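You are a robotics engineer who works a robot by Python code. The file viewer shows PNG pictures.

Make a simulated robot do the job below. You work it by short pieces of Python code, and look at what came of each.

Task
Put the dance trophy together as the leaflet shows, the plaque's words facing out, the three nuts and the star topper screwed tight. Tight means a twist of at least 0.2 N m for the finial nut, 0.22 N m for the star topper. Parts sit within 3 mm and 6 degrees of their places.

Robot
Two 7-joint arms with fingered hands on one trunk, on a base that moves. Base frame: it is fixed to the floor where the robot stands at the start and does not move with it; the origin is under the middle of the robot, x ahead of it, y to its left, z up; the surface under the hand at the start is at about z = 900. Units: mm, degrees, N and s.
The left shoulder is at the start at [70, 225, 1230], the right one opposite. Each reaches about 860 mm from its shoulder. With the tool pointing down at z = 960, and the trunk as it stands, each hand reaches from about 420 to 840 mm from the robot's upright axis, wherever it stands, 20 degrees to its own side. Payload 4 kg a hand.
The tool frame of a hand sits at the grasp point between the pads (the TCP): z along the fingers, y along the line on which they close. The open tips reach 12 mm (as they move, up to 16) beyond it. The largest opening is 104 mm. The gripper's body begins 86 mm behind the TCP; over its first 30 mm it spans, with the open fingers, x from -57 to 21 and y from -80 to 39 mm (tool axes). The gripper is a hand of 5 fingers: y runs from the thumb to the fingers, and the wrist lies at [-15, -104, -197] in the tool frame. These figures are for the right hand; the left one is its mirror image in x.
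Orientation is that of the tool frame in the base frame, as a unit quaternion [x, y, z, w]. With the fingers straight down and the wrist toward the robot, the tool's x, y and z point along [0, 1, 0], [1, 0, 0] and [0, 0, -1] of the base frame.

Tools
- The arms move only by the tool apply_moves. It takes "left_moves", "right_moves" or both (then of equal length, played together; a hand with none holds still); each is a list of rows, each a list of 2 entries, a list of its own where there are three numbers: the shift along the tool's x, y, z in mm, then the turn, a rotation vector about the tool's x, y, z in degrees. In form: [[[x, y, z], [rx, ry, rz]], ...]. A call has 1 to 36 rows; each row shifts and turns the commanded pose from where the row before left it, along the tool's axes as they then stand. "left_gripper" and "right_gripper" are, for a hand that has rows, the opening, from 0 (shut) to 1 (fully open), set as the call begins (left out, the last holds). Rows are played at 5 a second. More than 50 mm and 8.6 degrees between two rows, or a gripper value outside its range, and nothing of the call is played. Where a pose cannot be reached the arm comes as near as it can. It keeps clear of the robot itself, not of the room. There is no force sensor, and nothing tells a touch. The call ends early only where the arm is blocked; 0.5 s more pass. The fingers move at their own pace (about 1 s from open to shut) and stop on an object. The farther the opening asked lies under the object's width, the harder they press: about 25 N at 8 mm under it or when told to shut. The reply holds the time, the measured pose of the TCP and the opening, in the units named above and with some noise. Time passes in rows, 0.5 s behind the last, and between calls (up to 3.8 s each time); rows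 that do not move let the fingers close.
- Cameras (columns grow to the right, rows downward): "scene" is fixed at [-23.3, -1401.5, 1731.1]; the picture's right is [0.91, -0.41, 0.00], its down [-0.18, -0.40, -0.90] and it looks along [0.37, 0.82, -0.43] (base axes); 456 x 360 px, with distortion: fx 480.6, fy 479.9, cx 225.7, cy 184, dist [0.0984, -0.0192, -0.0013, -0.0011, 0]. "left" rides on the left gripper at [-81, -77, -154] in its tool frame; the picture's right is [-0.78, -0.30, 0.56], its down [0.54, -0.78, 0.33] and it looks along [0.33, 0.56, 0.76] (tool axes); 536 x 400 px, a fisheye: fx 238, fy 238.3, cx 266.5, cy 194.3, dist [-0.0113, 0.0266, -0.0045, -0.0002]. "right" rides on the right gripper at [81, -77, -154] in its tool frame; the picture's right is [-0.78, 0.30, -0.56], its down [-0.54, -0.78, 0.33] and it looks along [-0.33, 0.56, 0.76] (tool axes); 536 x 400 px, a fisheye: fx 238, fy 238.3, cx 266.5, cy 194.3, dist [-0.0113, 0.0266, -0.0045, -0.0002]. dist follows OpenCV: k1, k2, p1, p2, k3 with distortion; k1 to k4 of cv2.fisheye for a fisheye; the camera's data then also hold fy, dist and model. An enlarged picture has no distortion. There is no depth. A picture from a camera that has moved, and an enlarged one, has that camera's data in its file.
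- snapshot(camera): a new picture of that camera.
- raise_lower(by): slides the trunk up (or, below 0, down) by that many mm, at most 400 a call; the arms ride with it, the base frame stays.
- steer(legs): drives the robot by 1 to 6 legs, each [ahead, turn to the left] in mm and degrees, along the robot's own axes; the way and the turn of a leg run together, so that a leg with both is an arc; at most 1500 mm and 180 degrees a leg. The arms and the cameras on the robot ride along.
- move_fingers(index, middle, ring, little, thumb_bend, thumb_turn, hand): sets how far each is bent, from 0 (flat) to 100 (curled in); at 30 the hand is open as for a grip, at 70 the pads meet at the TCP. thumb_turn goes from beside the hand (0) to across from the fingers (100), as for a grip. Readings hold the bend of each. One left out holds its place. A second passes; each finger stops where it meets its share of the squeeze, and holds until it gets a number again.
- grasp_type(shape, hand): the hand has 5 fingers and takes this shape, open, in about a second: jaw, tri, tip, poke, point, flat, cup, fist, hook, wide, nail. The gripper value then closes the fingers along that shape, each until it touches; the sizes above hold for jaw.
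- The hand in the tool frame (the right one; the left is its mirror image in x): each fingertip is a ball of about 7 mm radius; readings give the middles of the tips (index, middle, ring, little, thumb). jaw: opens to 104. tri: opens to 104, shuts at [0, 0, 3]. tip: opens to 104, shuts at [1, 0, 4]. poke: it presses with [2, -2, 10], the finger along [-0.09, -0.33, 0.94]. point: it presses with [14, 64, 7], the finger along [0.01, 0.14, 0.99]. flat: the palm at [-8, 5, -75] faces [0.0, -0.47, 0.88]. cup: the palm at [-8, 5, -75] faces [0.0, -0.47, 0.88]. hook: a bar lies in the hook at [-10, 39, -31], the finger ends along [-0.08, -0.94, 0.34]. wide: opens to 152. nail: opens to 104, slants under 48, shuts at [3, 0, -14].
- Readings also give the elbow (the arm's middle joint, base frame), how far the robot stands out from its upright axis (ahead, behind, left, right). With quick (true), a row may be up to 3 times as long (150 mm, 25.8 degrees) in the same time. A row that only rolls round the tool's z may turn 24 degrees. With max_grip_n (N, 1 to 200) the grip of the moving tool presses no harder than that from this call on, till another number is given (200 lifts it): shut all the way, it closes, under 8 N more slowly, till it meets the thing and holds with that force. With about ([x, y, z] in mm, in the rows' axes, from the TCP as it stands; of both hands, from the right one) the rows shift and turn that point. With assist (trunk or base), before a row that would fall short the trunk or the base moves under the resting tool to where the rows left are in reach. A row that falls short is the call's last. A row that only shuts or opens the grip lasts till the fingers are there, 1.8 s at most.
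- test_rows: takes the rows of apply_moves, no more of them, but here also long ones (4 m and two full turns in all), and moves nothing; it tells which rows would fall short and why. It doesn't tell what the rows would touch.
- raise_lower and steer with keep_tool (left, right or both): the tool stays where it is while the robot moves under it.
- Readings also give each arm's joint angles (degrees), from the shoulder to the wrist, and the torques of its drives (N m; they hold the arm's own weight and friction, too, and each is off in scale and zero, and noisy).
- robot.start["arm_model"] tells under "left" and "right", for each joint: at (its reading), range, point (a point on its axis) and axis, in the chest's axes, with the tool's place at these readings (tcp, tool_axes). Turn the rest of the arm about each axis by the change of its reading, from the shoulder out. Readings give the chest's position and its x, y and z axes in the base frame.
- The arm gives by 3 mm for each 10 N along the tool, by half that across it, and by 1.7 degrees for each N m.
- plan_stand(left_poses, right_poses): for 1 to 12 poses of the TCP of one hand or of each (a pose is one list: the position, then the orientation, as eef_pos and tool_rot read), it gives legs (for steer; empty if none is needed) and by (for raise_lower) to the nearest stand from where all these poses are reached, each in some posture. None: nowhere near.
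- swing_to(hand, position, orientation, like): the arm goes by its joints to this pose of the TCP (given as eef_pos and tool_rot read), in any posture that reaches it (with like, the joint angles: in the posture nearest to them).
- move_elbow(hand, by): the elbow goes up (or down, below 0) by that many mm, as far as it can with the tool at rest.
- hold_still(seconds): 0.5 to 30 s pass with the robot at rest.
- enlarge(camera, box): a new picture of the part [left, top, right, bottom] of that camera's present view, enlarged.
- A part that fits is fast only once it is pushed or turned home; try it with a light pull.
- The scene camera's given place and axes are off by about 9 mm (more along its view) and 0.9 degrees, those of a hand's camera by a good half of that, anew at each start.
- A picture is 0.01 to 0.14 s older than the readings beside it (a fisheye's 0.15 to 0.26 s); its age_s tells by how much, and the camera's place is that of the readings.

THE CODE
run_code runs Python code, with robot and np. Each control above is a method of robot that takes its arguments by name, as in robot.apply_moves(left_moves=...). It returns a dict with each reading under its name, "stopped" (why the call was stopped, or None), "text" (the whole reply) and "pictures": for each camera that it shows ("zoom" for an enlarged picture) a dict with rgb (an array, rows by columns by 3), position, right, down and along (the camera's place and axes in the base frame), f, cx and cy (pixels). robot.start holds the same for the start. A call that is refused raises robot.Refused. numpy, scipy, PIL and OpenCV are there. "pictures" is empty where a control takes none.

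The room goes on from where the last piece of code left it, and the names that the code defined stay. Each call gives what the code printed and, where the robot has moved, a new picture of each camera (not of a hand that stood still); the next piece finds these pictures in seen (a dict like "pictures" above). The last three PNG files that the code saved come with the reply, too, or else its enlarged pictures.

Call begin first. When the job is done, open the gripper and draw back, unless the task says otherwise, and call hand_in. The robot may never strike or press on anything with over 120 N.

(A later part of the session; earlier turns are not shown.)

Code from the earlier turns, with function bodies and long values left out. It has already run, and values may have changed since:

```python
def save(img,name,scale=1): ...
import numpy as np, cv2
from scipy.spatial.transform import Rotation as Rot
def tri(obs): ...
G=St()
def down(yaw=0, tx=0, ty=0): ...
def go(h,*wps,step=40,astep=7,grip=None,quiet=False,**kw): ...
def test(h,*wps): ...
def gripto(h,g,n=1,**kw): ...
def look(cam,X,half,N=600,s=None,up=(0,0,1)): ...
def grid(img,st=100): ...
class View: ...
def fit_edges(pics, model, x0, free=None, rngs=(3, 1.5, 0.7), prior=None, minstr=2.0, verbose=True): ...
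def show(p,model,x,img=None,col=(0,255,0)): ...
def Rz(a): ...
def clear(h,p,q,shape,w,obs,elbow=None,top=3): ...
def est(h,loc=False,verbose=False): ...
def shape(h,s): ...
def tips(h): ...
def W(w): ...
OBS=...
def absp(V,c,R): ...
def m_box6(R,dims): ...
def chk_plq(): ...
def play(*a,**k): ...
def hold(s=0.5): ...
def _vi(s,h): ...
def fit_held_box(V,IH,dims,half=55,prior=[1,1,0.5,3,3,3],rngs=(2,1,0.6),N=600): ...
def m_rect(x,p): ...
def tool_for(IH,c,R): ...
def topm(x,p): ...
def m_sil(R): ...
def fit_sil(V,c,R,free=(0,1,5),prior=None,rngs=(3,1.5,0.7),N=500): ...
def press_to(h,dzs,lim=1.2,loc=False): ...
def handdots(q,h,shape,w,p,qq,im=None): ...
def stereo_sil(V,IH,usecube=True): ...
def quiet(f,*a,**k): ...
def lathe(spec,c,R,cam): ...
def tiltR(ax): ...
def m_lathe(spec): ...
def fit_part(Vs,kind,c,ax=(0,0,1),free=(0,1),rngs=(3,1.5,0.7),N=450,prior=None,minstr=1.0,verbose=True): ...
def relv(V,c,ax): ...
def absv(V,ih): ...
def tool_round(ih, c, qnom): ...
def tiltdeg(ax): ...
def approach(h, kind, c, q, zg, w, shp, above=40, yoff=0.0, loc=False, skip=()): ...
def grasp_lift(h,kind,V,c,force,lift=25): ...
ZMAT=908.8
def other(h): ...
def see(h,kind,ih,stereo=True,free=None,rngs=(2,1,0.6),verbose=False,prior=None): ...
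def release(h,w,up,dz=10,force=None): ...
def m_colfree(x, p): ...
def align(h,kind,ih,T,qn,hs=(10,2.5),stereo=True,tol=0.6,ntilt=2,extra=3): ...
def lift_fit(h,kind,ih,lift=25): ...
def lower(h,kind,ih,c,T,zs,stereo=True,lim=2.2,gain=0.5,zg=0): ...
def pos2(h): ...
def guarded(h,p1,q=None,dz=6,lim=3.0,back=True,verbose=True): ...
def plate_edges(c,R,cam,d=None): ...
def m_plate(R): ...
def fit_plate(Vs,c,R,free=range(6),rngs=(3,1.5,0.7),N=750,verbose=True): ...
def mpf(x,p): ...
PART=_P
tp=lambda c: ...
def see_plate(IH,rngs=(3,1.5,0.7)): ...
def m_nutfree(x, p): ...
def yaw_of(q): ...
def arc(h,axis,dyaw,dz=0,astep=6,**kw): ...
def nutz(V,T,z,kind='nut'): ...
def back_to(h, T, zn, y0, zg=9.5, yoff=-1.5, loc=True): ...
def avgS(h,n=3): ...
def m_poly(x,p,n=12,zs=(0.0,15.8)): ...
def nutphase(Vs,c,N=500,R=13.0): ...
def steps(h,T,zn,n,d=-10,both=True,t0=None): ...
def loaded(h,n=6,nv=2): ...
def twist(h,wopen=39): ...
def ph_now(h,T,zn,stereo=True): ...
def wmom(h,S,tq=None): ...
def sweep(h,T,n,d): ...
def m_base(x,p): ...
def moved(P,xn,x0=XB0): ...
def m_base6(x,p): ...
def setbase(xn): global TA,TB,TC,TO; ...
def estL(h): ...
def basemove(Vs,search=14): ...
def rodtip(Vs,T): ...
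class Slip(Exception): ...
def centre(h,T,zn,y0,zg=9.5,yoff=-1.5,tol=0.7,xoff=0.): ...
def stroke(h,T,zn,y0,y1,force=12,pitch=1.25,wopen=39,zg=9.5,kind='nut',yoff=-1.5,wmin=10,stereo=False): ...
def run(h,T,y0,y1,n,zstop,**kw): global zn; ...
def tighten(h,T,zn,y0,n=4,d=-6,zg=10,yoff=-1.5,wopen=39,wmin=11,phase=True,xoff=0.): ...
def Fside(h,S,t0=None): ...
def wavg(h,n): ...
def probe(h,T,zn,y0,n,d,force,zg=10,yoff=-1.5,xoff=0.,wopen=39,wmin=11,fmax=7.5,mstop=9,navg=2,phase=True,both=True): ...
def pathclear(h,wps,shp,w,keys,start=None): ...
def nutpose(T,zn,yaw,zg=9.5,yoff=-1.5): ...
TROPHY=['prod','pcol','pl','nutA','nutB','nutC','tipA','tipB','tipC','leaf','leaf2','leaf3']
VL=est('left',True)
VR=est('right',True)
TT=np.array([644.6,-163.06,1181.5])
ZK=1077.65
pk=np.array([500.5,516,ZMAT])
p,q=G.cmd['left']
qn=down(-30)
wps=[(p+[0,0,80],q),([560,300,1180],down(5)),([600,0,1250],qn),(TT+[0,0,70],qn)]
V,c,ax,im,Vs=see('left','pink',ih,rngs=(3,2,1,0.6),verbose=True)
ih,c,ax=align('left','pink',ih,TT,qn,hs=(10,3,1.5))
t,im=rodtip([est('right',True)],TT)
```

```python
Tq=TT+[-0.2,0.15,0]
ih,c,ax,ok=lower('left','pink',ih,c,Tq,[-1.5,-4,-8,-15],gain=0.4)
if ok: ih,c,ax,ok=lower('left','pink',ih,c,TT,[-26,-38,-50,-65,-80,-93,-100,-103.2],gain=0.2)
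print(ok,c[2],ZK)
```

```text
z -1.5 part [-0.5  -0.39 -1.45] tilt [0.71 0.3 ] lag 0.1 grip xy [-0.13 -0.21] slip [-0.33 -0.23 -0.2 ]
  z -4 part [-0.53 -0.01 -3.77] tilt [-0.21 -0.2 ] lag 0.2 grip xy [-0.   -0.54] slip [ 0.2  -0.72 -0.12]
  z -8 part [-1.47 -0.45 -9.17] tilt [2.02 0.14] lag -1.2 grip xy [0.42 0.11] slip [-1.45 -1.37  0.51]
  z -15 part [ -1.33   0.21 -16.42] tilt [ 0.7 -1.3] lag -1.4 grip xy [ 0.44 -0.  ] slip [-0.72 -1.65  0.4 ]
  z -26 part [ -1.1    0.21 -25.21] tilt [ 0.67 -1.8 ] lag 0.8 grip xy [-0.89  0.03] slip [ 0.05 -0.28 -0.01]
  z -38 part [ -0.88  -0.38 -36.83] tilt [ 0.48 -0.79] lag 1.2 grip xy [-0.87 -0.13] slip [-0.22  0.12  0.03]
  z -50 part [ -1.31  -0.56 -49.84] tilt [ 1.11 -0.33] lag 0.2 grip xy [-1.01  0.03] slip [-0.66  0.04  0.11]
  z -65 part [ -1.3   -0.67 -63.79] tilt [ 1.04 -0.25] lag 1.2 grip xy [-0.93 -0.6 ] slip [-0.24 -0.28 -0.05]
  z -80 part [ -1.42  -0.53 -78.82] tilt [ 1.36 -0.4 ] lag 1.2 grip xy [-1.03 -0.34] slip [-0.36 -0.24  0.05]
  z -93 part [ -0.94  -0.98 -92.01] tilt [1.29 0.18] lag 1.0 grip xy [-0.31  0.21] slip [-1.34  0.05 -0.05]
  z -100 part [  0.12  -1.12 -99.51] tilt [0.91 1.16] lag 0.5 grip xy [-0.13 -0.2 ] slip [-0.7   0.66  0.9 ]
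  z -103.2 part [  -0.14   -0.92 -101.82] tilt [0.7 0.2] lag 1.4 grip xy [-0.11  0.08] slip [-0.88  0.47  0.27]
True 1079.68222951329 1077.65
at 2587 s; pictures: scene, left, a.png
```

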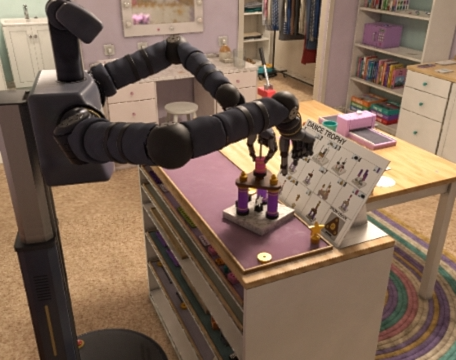

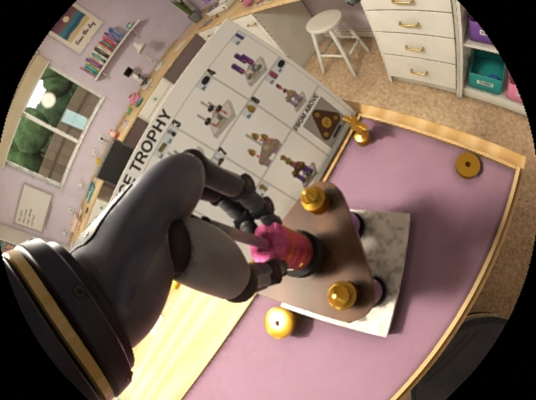

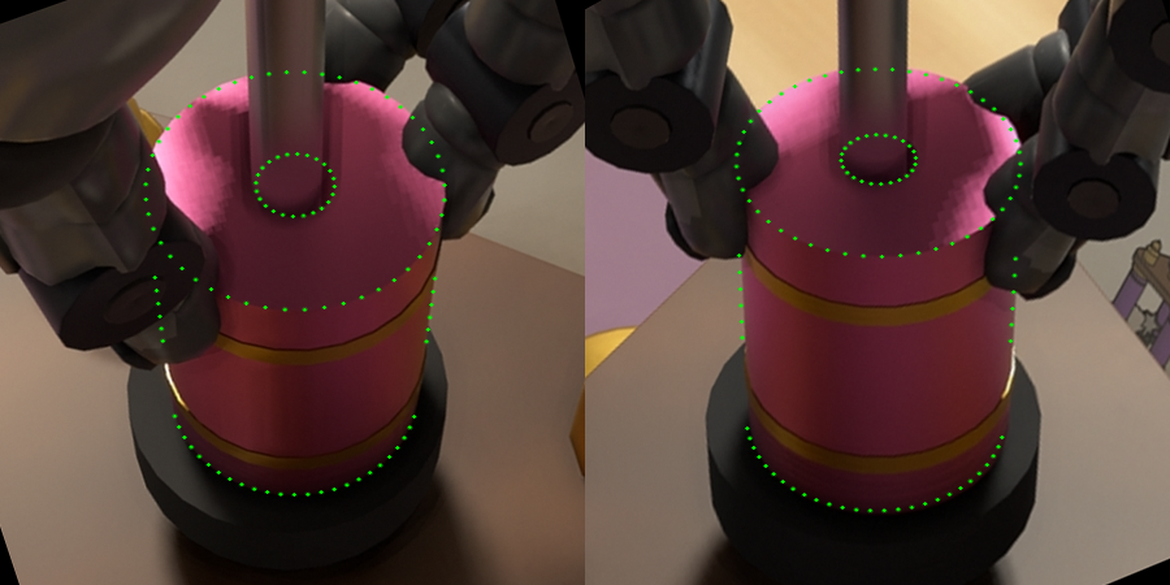

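```python
tips('left'); p,q=G.cmd['left']; go('left',(p+[0,0,-1.4],q),quiet=True)
gripto('left',W(50),4); tips('left'); V=est('left',True); G.cmd['left']=(V.p,V.q); p,q=G.cmd['left']
p=np.array([TT[0],TT[1],p[2]])-q.apply([0,-1.5,0])
guarded('left',p+[0,0,16],dz=6); guarded('left',p+[0,0,90],dz=20)
go('left',([600,30,1200],down(-20)),step=28)
VL=est('left',True); VR=est('right',True)
c,ax,im=fit_part([VL,VR],'pink',[TT[0],TT[1],ZK],free=range(5)); print(c,tiltdeg(ax),basemove([VL,VR])); save(im,'a.png',1.3)
t,im=rodtip([VL,VR],TT); print(t-TT)
cu=np.array([679,-27,ZMAT+16]); save(np.hstack([grid(VL.look(cu,40)['rgb']),grid(VR.look([732,-362,ZMAT+38],50)['rgb'])]),'b.png')
```

```text
left w 16.0 tips [[-9.2, 12.6, 4.5], [7.8, 11.6, 2.8], [24.8, -4.1, -65.5], [35.6, -4.8, -69.7], [0.1, -20.9, 3.5]] bend [66.0, 66.0, 100.0, 100.0, 61.0, 100.0]
left w 49.8 tips [[-8.9, 32.3, 4.2], [8.0, 31.5, 3.8], [24.7, -6.9, -56.2], [36.0, -7.5, -61.3], [0.0, -33.2, 3.1]] bend [51.0, 51.0, 95.0, 96.0, 51.0, 100.0]
  lag,F [(-0.9, 0.8), (-0.8, 0.4), (-0.6, -0.9)]
  lag,F [(0.5, 1.1), (0.6, -1.4), (-0.8, 1.0), (0.2, -1.1)]
left t 2597.1 p [ 600.1   29.7 1201.5] err [ 0.1 -0.3  1.5] aerr [-0.09 -0.07  0.05] w 49.8 J [125.1, 42.9, -111.6, 119.6, 78.6, -65.1, 70.8]
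fit [ 644.39 -164.5  1079.05   -0.75    0.5 ] n 216 inl 0.69 med 0.129
[ 644.39 -164.5  1079.05] [0.5  0.75] (array([ 645.37, -162.84,   22.49]), 62, 0.12518717837329518)
fit [ 644.42 -163.22 1173.93    0.      0.  ] n 64 inl 0.83 med 0.106
[-0.18 -0.16  0.43]
at 2598 s; pictures: scene, left, a.png, b.png
```

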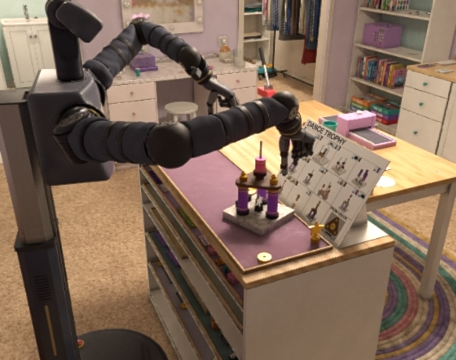

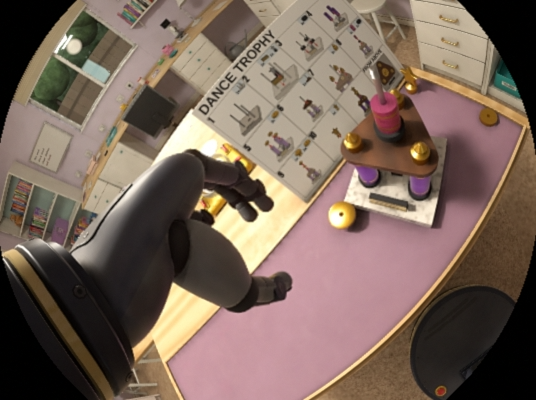

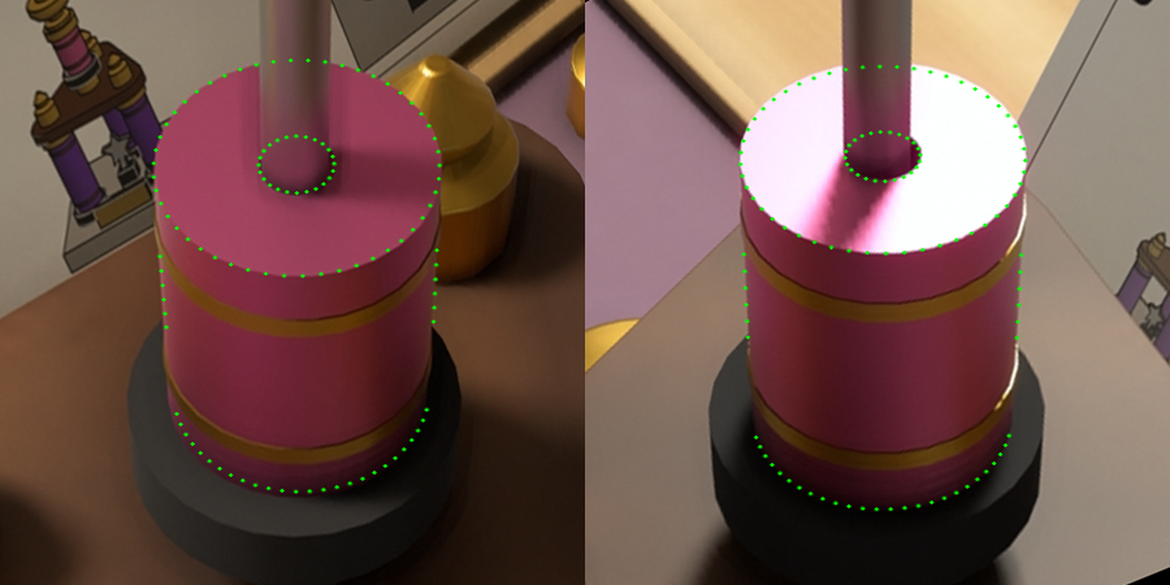

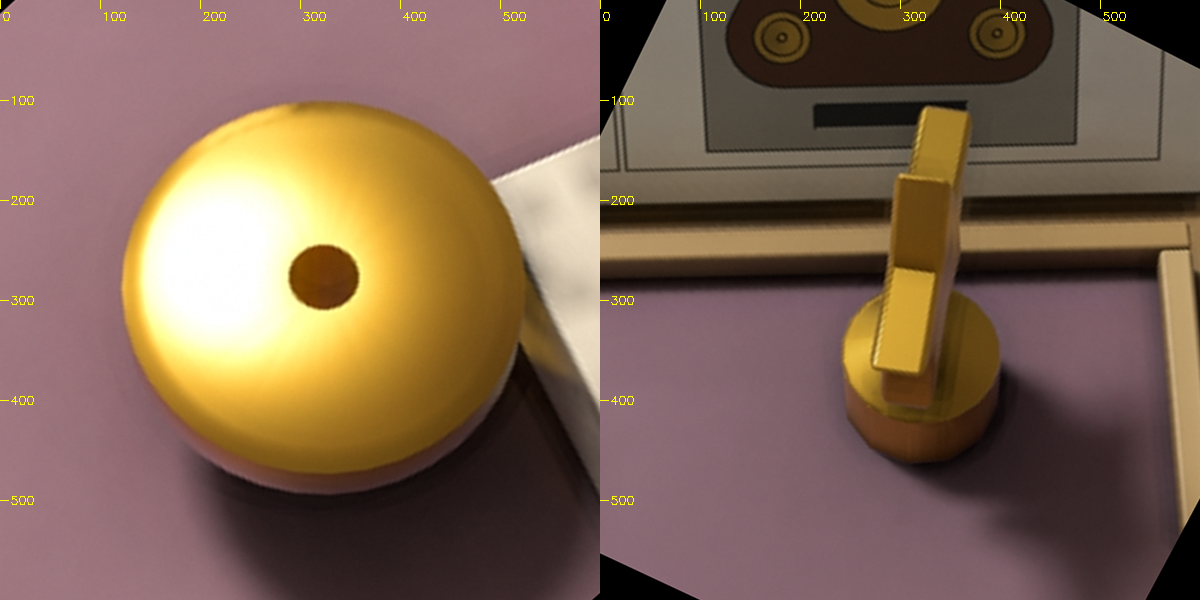

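```python
def m_pk(x,p): return lathe(dict(circ=[(x[4],x[3],'top',50),(4.45,x[3],'top',24),(x[4],0,'bot',60)],sil=[(x[4],12,32)]),x[:3],Rot.identity(),p['position'])
qs=[V.look([TT[0],TT[1],ZK+20],38,600) for V in (VL,VR)]
x=fit_edges([q['src'] for q in qs],m_pk,[644.4,-163.6,ZK,45,16.9],rngs=(1.5,0.8,0.5),minstr=1.0)
c,ax,im=fit_part([VL,VR],'black',[TT[0],TT[1],1065.65],free=range(3),rngs=(1,0.6)); print(c)
sc=look('scene',[TT[0],TT[1],1110],70,600)['rgb']
save(np.hstack([show(q,m_pk,x) for q in qs]+[sc]),'a.png')
```

```text
fit [ 644.79 -163.98 1078.39   44.98   17.02] n 218 inl 0.88 med 0.091
fit [ 644.35 -163.04 1066.05    0.      0.  ] n 204 inl 0.75 med 0.124
[ 644.35 -163.04 1066.05]
at 2598 s; pictures: a.png
```

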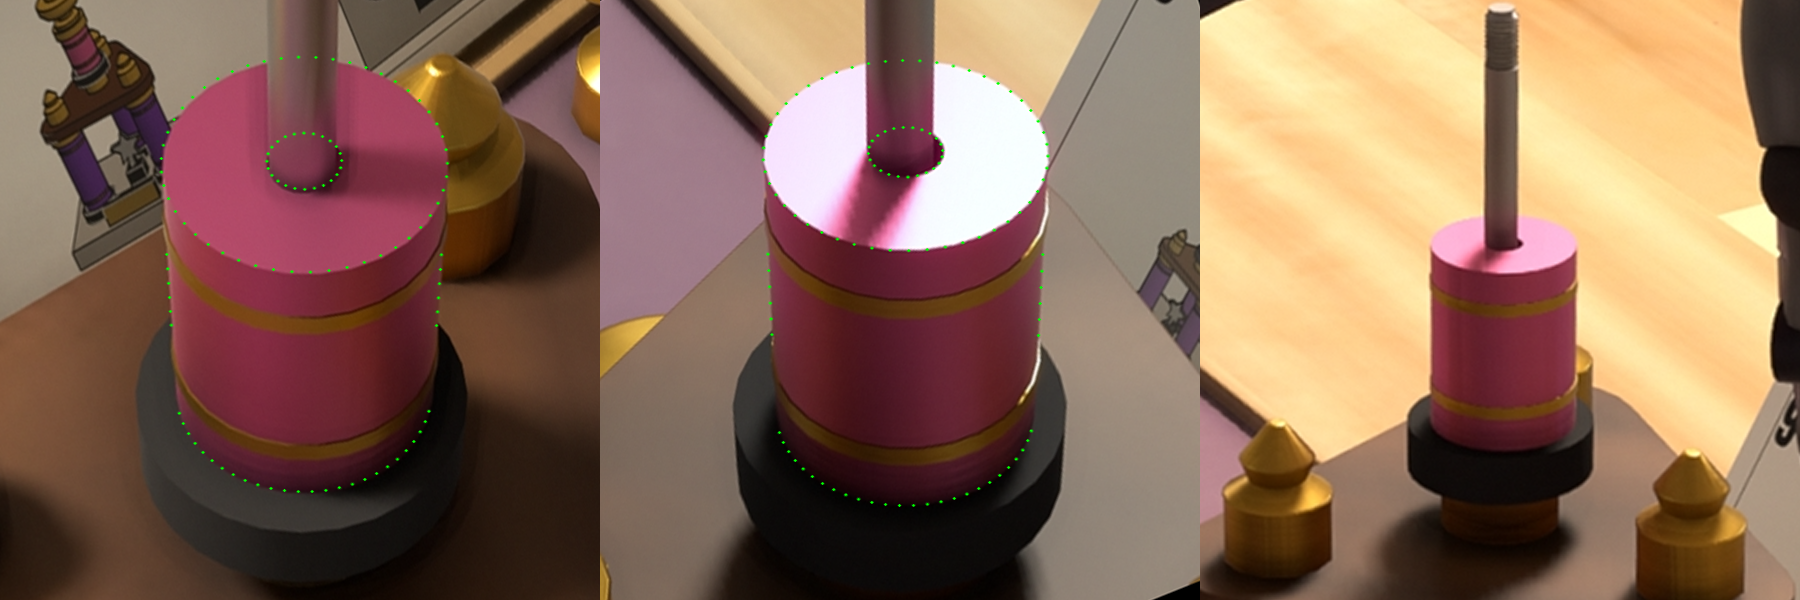

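```python
PART['pink']['h']=45; ZP=1123.2; TT=np.array([644.5,-163.15,1181.7])
OBS['stack2']=(TT[0],TT[1],17.5,ZP); TROPHY.append('stack2'); setbase([645.45,-162.8,22.5]); OBS['prod']=(TT[0],TT[1],4,1181.7)
g2=np.array([547.2,-383.7,ZMAT])
for ya in (-20,-10,0,10,20):
    q=down(ya); print(ya,clear('right',g2+[0,0,7.8]-q.apply([0,-1.5,3.5]),q,'tri',54,{k:OBS[k] for k in ['mat','rimR','rimN','top','marble']},top=3))
shape('right','tri'); q=down(0); G.cmd['right']=(VR.p,VR.q)
go('right',([570,-384,1080],q),(g2+[0,0,60],q),grip=W(54),step=28)
V,c=approach('right','gold',g2,q,7.8,54,'tri',above=42,yoff=-1.5); print(c)
```

```text
-20 [(-2.8, 'rimR', 5), (-0.4, 'mat', 14), (38.3, 'rimN', 13)]
-10 [(-0.4, 'mat', 14), (3.0, 'rimR', 5), (36.2, 'rimN', 13)]
0 [(-0.4, 'mat', 14), (9.3, 'rimR', 5), (35.2, 'rimN', 13)]
10 [(-0.4, 'mat', 14), (11.1, 'rimR', 14), (35.3, 'rimN', 13)]
20 [(-0.4, 'mat', 14), (5.5, 'rimR', 14), (36.4, 'rimN', 13)]
right t 2601.2 p [ 547.7 -384.7  970.3] err [ 0.5 -1.   1.5] aerr [-0.08 -0.08  0.16] w 54.3 J [95.2, 65.9, -121.0, 111.5, 46.9, -39.2, 59.2]
fit [ 548.54 -385.46  908.8     0.      0.  ] n 123 inl 0.93 med 0.076
  lag,F [(-0.6, 0.7), (-0.8, 0.5), (-1.9, -1.7), (-1.1, -0.8), (-1.1, -0.1)]
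fit [ 547.37 -385.34  908.8     0.      0.  ] n 123 inl 0.96 med 0.058
  lag,F [(0.9, 2.3), (0.5, 0.3), (1.3, -1.6)]
fit [ 547.18 -386.1   908.8     0.      0.  ] n 122 inl 0.96 med 0.044
grasp point in tool [ 0.64 -0.49  3.76]
right w 54.0 tips [[9.3, 33.6, 3.3], [-9.8, 33.8, 4.1], [-25.1, -6.1, -56.5], [-35.3, -7.8, -62.1], [-0.5, -35.0, 3.0]] bend [49.0, 49.0, 95.0, 96.0, 50.0, 100.0]
[ 547.18 -386.1   908.8 ]
at 2612 s; pictures: scene, right, a.png
```

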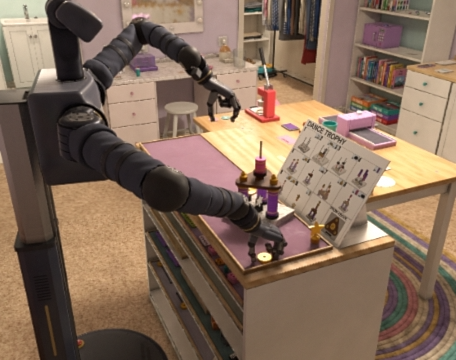

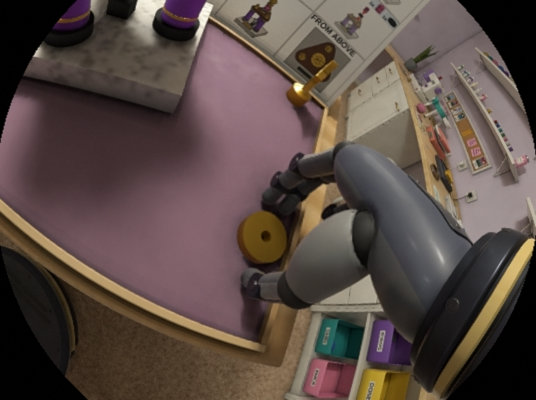

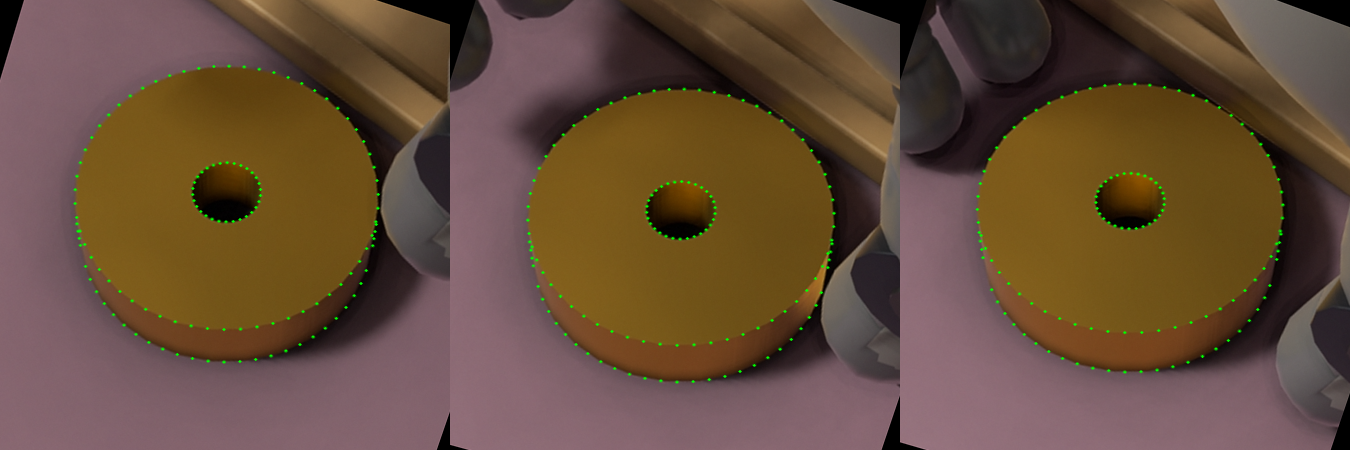

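```python
G.cmd['right']=(V.p,V.q); go('right',(V.p+V.q.apply([0.6,0,0])+[0,0,-1.0],V.q),quiet=True); V=View('right'); c,_,im=fit_part([V],'gold',c); print(V.q.inv().apply(c-V.p))
ih=grasp_lift('right','gold',V,c,9)
p,q=G.cmd['right']; qn=down(20)
wps=[(p+[0,10,100],q),([570,-320,1220],qn),(TT+[0,0,38],qn)]
print(pathclear('right',wps,'tri',36,TROPHY)); go('right',*wps,step=22); tips('right')
V,c,ax,im,Vs=see('right','gold',ih,rngs=(3,2,1,0.6)); ih=relv(V,c,ax); print(c-TT,tiltdeg(ax),ih); save(im,'b.png',1.3)
```

```text
fit [ 547.28 -386.18  908.8     0.      0.  ] n 122 inl 0.97 med 0.048
[ 0.62 -0.77 11.43]
right w 31.7 tips [[7.9, 22.5, 4.4], [-7.9, 22.3, 3.6], [-25.2, -6.4, -63.5], [-36.2, -6.0, -69.1], [-0.1, -23.9, 3.3]] bend [58.0, 58.0, 100.0, 100.0, 57.0, 100.0]
right w 31.5 tips [[7.9, 22.5, 4.4], [-9.2, 21.7, 3.8], [-25.3, -3.8, -66.6], [-37.1, -6.2, -70.9], [-0.5, -24.9, 3.0]] bend [58.0, 58.0, 100.0, 100.0, 56.0, 100.0]
fit [ 548.78 -384.23  933.23    1.34    0.69] n 116 inl 0.84 med 0.065
in hand [ 0.23 -0.49 11.42] tilt [ 0.69 -1.34]
[(120.8, 'pl', 0), (112.2, 'pl', 1), (27.9, 'prod', 2)]
right t 2621.8 p [ 646.5 -160.5 1220.1] err [2.   2.65 0.4 ] aerr [-0.19  0.13 -0.3 ] w 31.8 J [116.0, 32.0, -104.3, 95.5, 90.4, -57.2, 37.1]
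right w 31.8 tips [[7.9, 22.5, 4.4], [-8.1, 21.6, 3.6], [-25.3, -3.8, -66.6], [-37.1, -6.2, -70.9], [1.4, -26.1, 2.6]] bend [58.0, 59.0, 100.0, 100.0, 56.0, 100.0]
[ 2.38  2.25 25.28] [-0.04  0.37] (array([-0.32, -0.11, 12.1 ]), array([ 0.,  0., -1.]))
at 2622 s; pictures: scene, right, a.png, b.png
```

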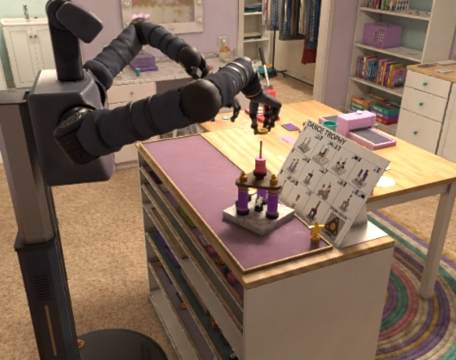

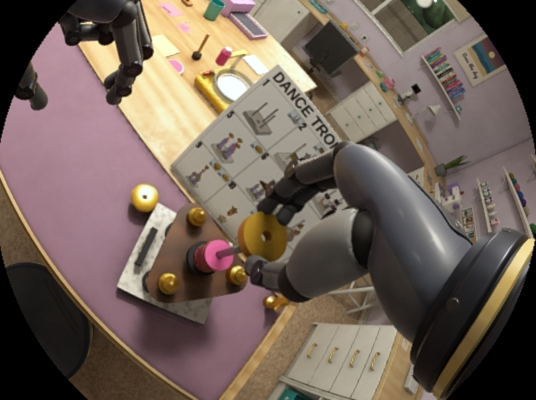

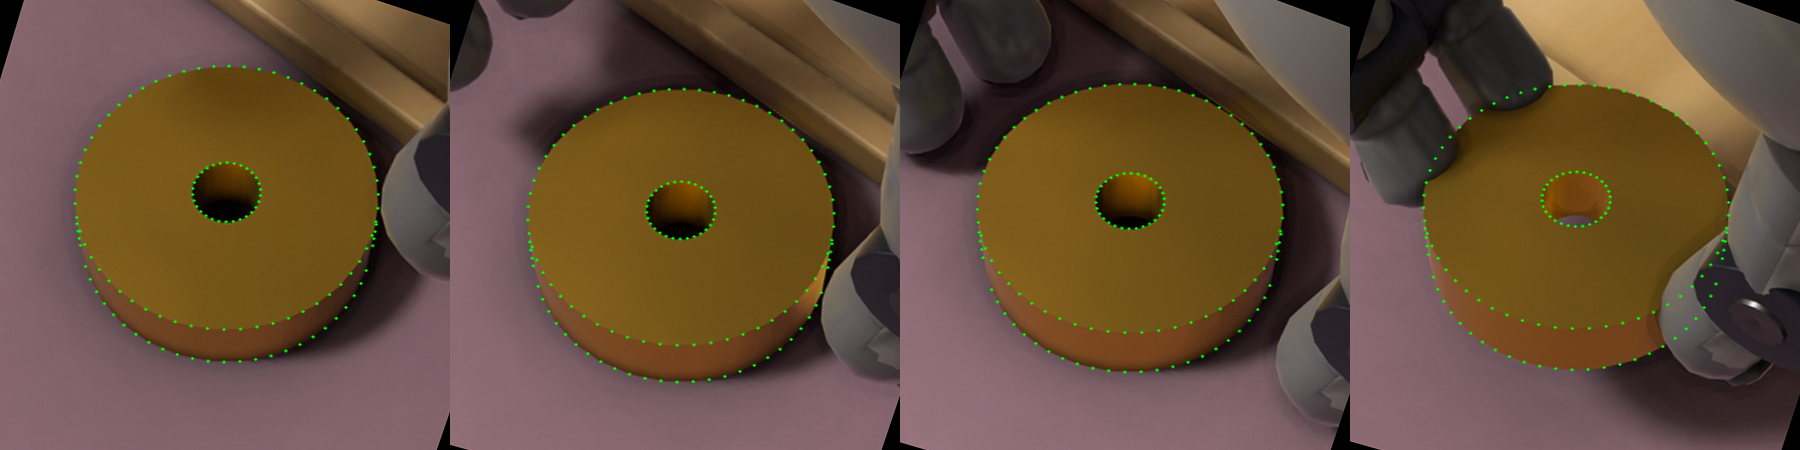

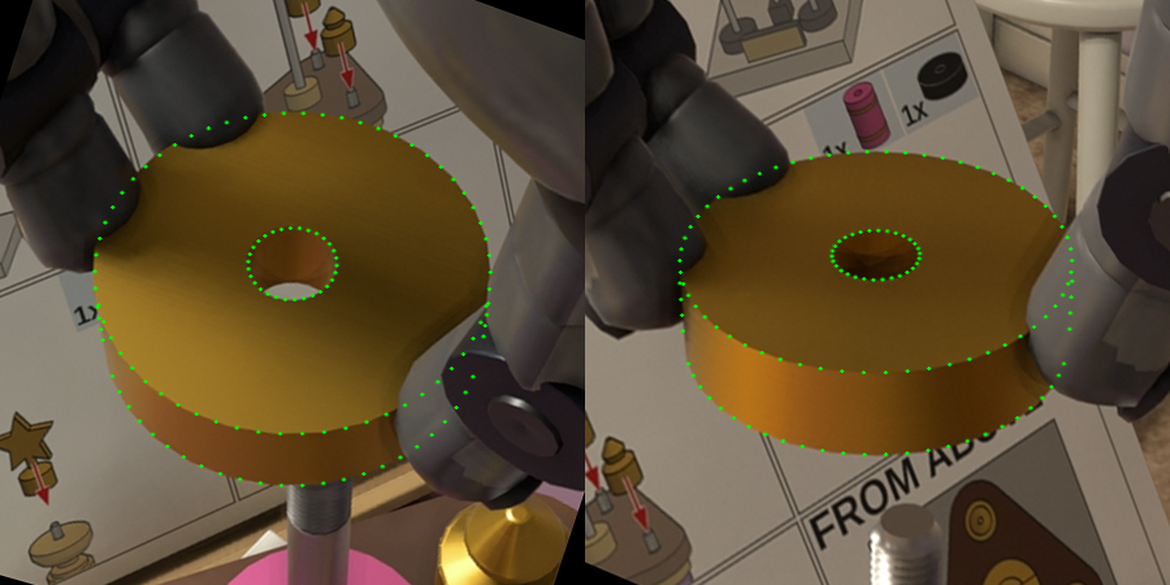

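```python
ih,c,ax=align('right','gold',ih,TT,qn,hs=(8,2,1.5))
assert np.linalg.norm((c-TT)[:2])<0.8
ih,c,ax,ok=lower('right','gold',ih,c,TT,[-1.5,-4,-8,-14],gain=0.4)
if ok: ih,c,ax,ok=lower('right','gold',ih,c,TT,[-26,-40,-50,-55,-57.8],gain=0.25)
print(ok,c[2],ZP)
```

```text
at [ 2.34  2.3  25.32] [-0.02  0.32] ih [-0.24 -0.13 12.07]
  at [ 0.51 -2.09  6.7 ] [-0.1   0.57] ih [-1.19  0.35 12.62]
  at [0.08 1.2  1.95] [-0.19 -0.32] ih [-0.76  0.32 12.71]
  at [-0.4  -0.08  2.02] [-0.03 -0.52] ih [-0.46  0.1  12.2 ]
  z -1.5 part [-0.26 -0.08 -1.28] tilt [ 0.01 -0.42] lag 0.2 grip xy [-0.36 -0.08] slip [-0.03  0.09  0.04]
  z -4 part [ 0.36 -0.41 -3.72] tilt [-0.01 -0.34] lag 0.3 grip xy [ 0.09 -0.27] slip [-0.22  0.2   0.4 ]
  z -8 part [-0.08  0.21 -7.61] tilt [-0.01 -0.42] lag 0.4 grip xy [-0.16  0.17] slip [ 0.01  0.09 -0.05]
  z -14 part [ -0.15   0.53 -13.6 ] tilt [-0.04 -0.22] lag 0.4 grip xy [-0.29  0.71] slip [-0.22  0.07  0.31]
  z -26 part [  0.19   0.67 -26.1 ] tilt [-0.08 -0.22] lag -0.1 grip xy [0.28 0.57] slip [ 0.13 -0.05 -0.26]
  z -40 part [  0.75  -0.76 -39.43] tilt [0.24 0.09] lag 0.6 grip xy [ 0.81 -0.71] slip [-0.03 -0.08  0.06]
  z -50 part [ -0.17   0.01 -50.02] tilt [0.38 0.24] lag -0.0 grip xy [-0.26  0.16] slip [-0.18  0.04  0.36]
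  z -55 part [ -0.06  -0.78 -55.32] tilt [0.12 0.16] lag -0.3 grip xy [-0.14 -0.68] slip [-0.12  0.04  0.24]
  z -57.8 part [  0.07  -0.62 -57.84] tilt [ 0.13 -0.18] lag -0.0 grip xy [ 0.23 -0.69] slip [ 0.12 -0.13 -0.18]
True 1123.8611213227748 1123.2
at 2637 s; pictures: scene, right, a.png
```

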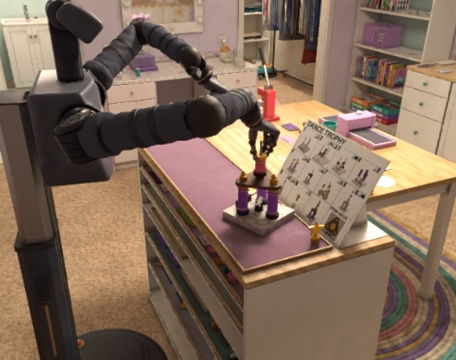

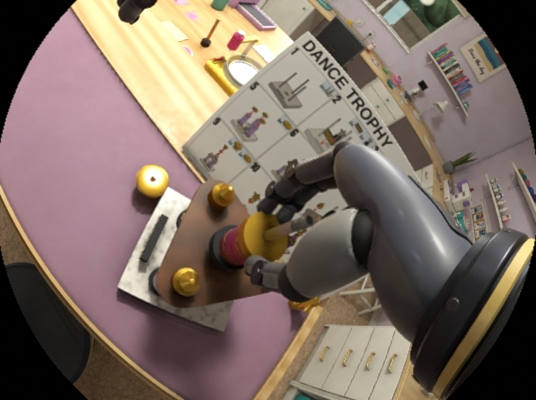

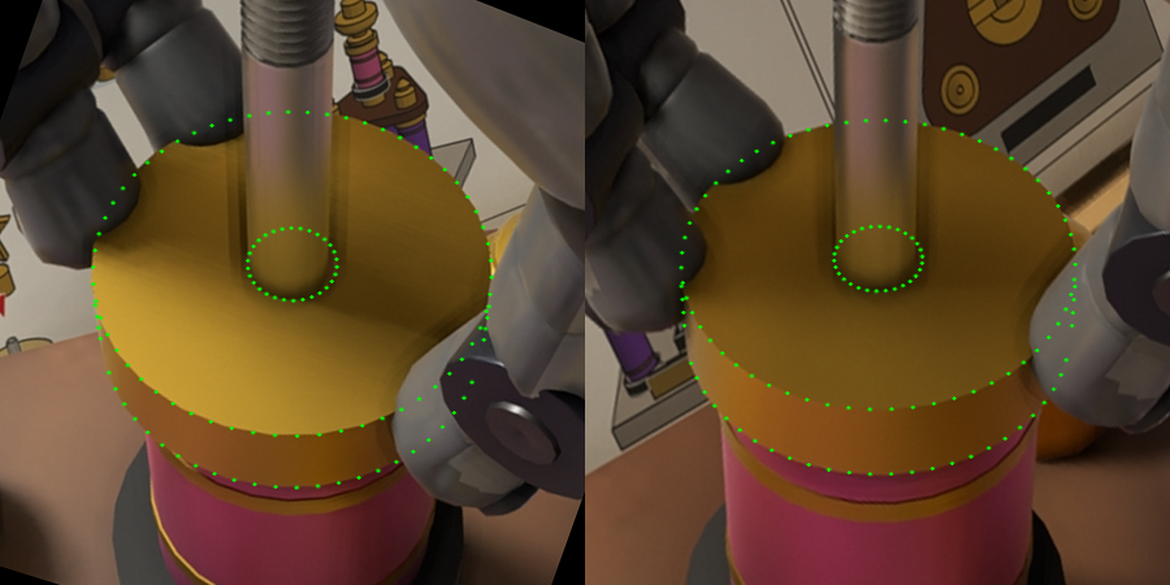

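```python
p,q=G.cmd['right']; go('right',(p+[0,0,-0.5],q),quiet=True)
release('right',54,75)
go('right',([620,-380,1200],down(35)),step=25)
VL=est('left',True); VR=est('right',True)
c,ax,im=fit_part([VL,VR],'gold',[TT[0],TT[1],ZP],free=range(5)); print(c,tiltdeg(ax),basemove([VL,VR])); save(im,'a.png',1.3)
ZG=c[2]+10; OBS['stack3']=(TT[0],TT[1],20.5,ZG); TROPHY.append('stack3')
cu=np.array([679,-27,ZMAT]); a1=VL.look(cu+[0,0,16],40,600)
G.cmd['left']=(VL.p,VL.q); qv=down(-30,-25,0); pv=np.array([650,120,985.])
print(test('left',([620,120,1080],down(-30)),(pv,qv)).split('\n')[0], clear('left',pv,qv,'tri',50,{k:OBS[k] for k in ['mat','cup','marble','rimF']}), pv+qv.apply([-81,-77,-154]),pv+qv.apply([15,-104,-197]))
qv=down(-30,25,0); print(pv+qv.apply([-81,-77,-154]),pv+qv.apply([15,-104,-197]))
save(np.hstack([grid(a1['rgb']),look('scene',cu+[0,0,16],45,600)['rgb']]),'b.png')
```

```text
right w 53.7 tips [[9.5, 33.9, 3.8], [-7.9, 34.0, 4.1], [-24.8, -8.0, -56.6], [-37.8, -8.2, -61.9], [0.3, -35.5, 3.1]] bend [49.0, 49.0, 95.0, 96.0, 50.0, 100.0]
  lag,F [(-0.1, -0.5), (1.1, 1.1), (1.2, 0.2)]
  lag,F [(-0.3, -0.8), (-0.6, -1.4), (-1.3, 1.6), (-1.3, -0.7)]
right t 2646.2 p [ 619.6 -379.5 1200.3] err [-0.4  0.5  0.3] aerr [-0.2   0.11 -0.18] w 53.7 J [109.9, 57.3, -100.5, 86.0, 111.3, -61.8, -18.8]
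fit [ 644.99 -163.76 1123.03    0.11   -0.45] n 240 inl 0.9 med 0.063
[ 644.99 -163.76 1123.03] [-0.45 -0.11] (array([ 645.44, -162.86,   22.48]), 59, 0.13842350704334194)
every row is in reach [(51.0, 'mat', 14), (103.3, 'rimF', 5), (105.1, 'cup', 2)] [ 492.7   117.29 1092.03] [ 503.77  221.75 1119.59]
[ 605.43   52.2  1157.11] [ 647.97  138.49 1207.49]
at 2647 s; pictures: scene, right, a.png, b.png
```

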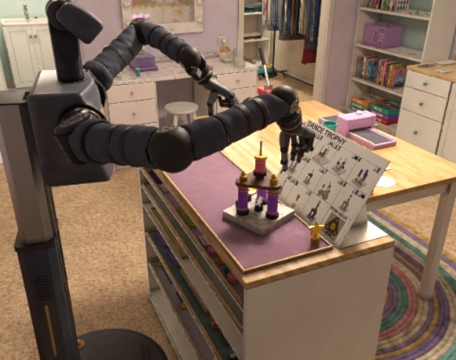

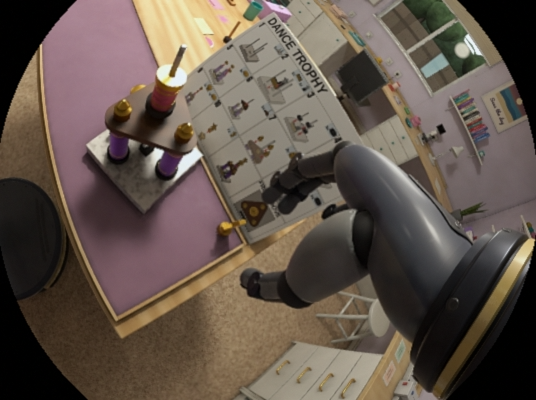

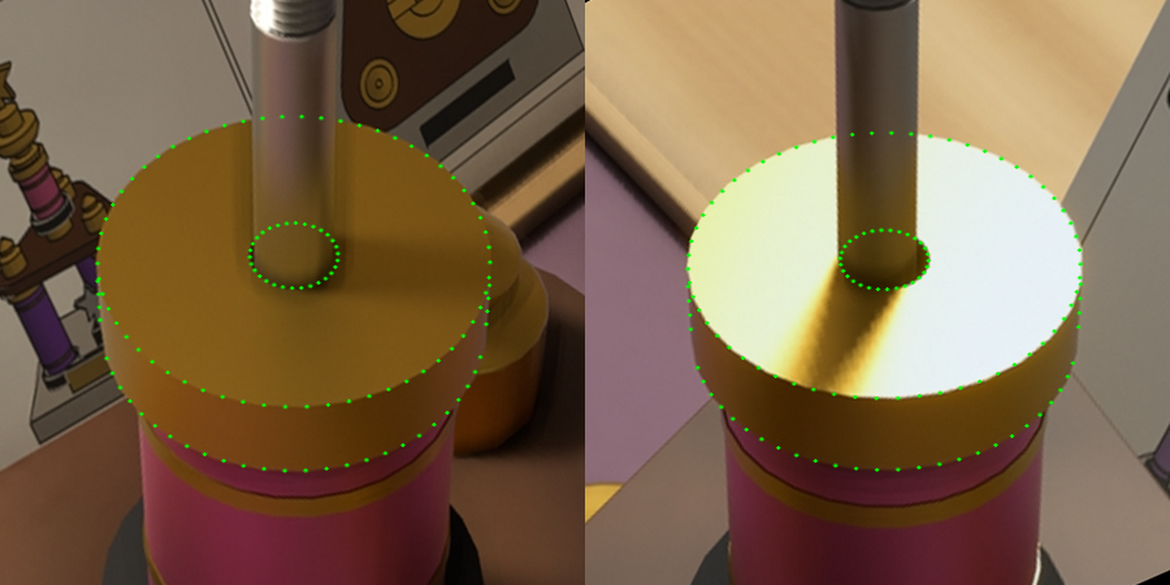

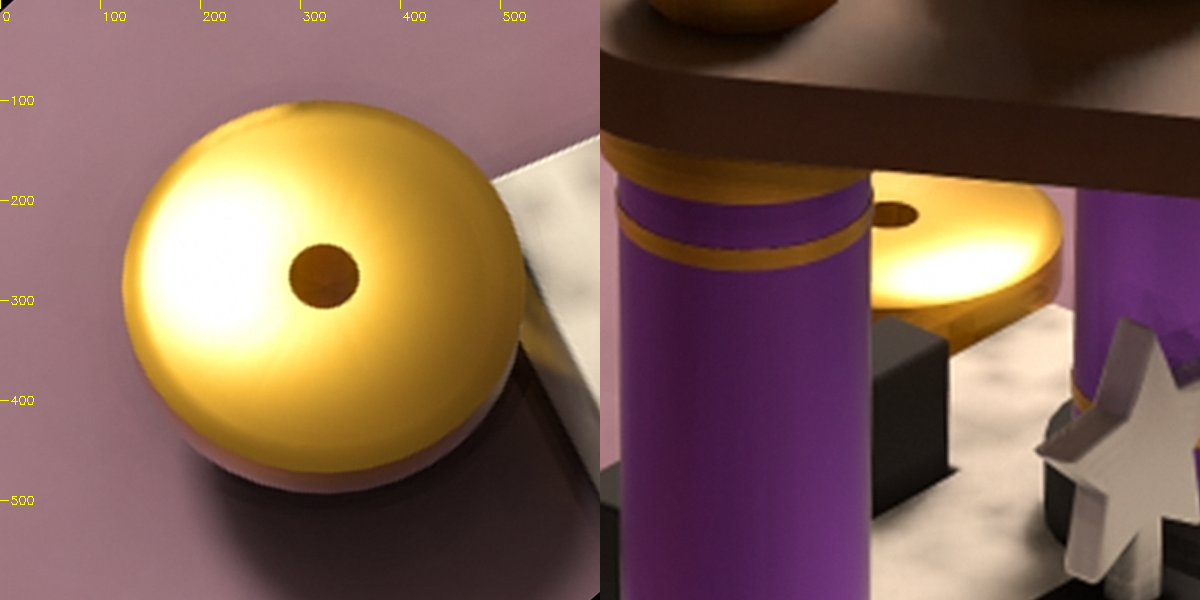

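```python
qv=down(-30,-35,0); pv=np.array([660,125,970.])
print(test('left',([620,120,1080],down(-30)),(pv,qv)).split('\n')[0], clear('left',pv,qv,'tri',50,{k:OBS[k] for k in ['mat','cup','marble','rimF']}))
go('left',([620,120,1080],down(-30)),(pv,qv),step=25); print(G.S['left_elbow'])
V2=est('left',True,True); a2=V2.look(cu+[0,0,16],36,720)
save(np.hstack([grid(a2['rgb'])]),'b.png')
```

```text
every row is in reach [(31.4, 'mat', 14), (90.7, 'rimF', 5), (106.1, 'cup', 2)]
left t 2649.6 p [659.7 125.9 969.2] err [-0.3  0.9 -0.8] aerr [ 0.03 -0.02  0.19] w 49.8 J [63.1, 66.6, -102.2, 114.3, -36.2, -34.5, 113.2]
[368.1, 476.0, 1225.8]
loc left [14, 117, 60] corr [ 0.16 -0.2  -0.49  0.03  0.03 -0.05] res 0.027
at 2650 s; pictures: scene, left, b.png
```

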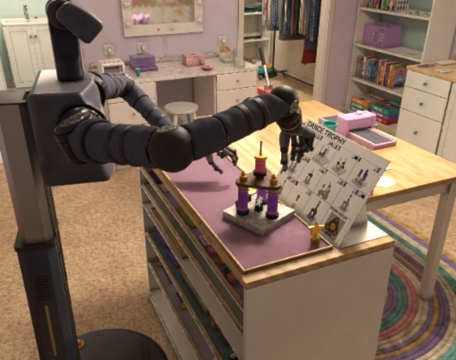

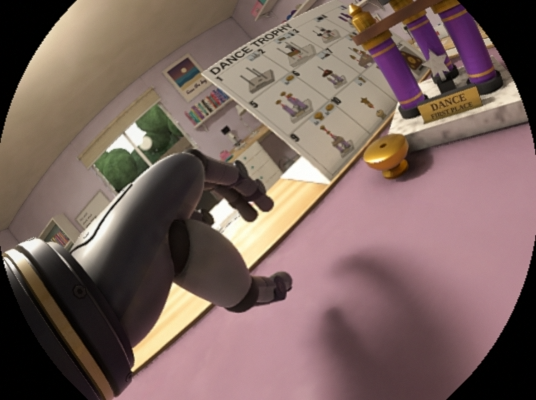

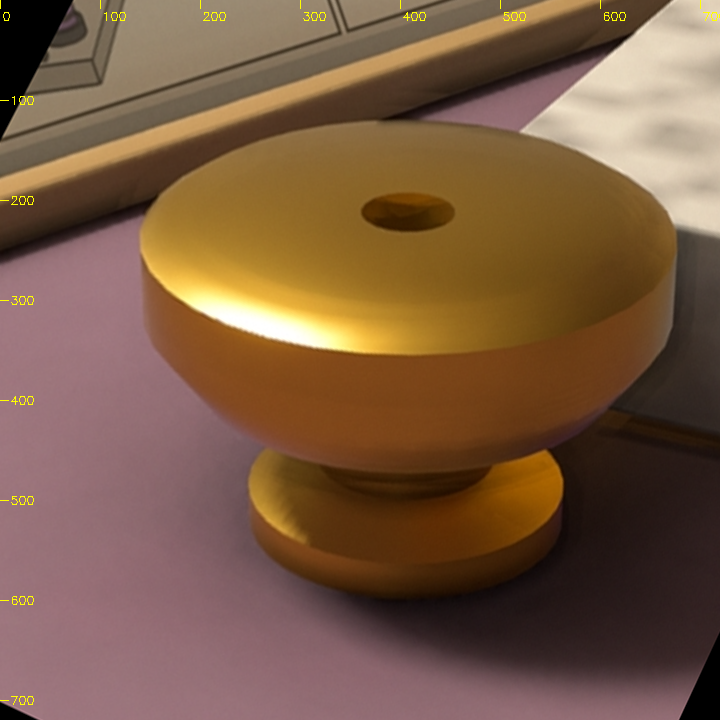

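```python
h1,r=tri([(a1,[324,276]),(a2,[408,212])]); print(h1,r)
def m_cup(x,p): return lathe(dict(circ=[(x[2],x[3],'top',60),(4.5,x[4],'top',24),(x[5],0,'bot',40),(x[5],x[6],'bot',40)],sil=[(x[2],x[3]-6,x[3])]),[x[0],x[1],ZMAT],Rot.identity(),p['position'])
def m_cup2(x,p):
    P,T,M=m_cup(x,p)
    if p['position'][2]>1200: M=M.copy(); M[84:164]=False
    return P,T,M
x=fit_edges([a1['src'],a2['src']],m_cup2,[h1[0],h1[1],26,h1[2]-ZMAT-3,h1[2]-ZMAT,15.7,4],rngs=(2,1,0.6),minstr=1.0)
save(np.hstack([cv2.resize(show(a1,m_cup2,x),(720,720)),show(a2,m_cup2,x)]),'a.png'); xc=x
```

```text
[675.34 -30.03 941.38] [0.02 0.02]
fit [675.3  -29.96  25.98  30.64  32.66  16.16   2.66] n 211 inl 0.91 med 0.036
at 2650 s; pictures: a.png
```

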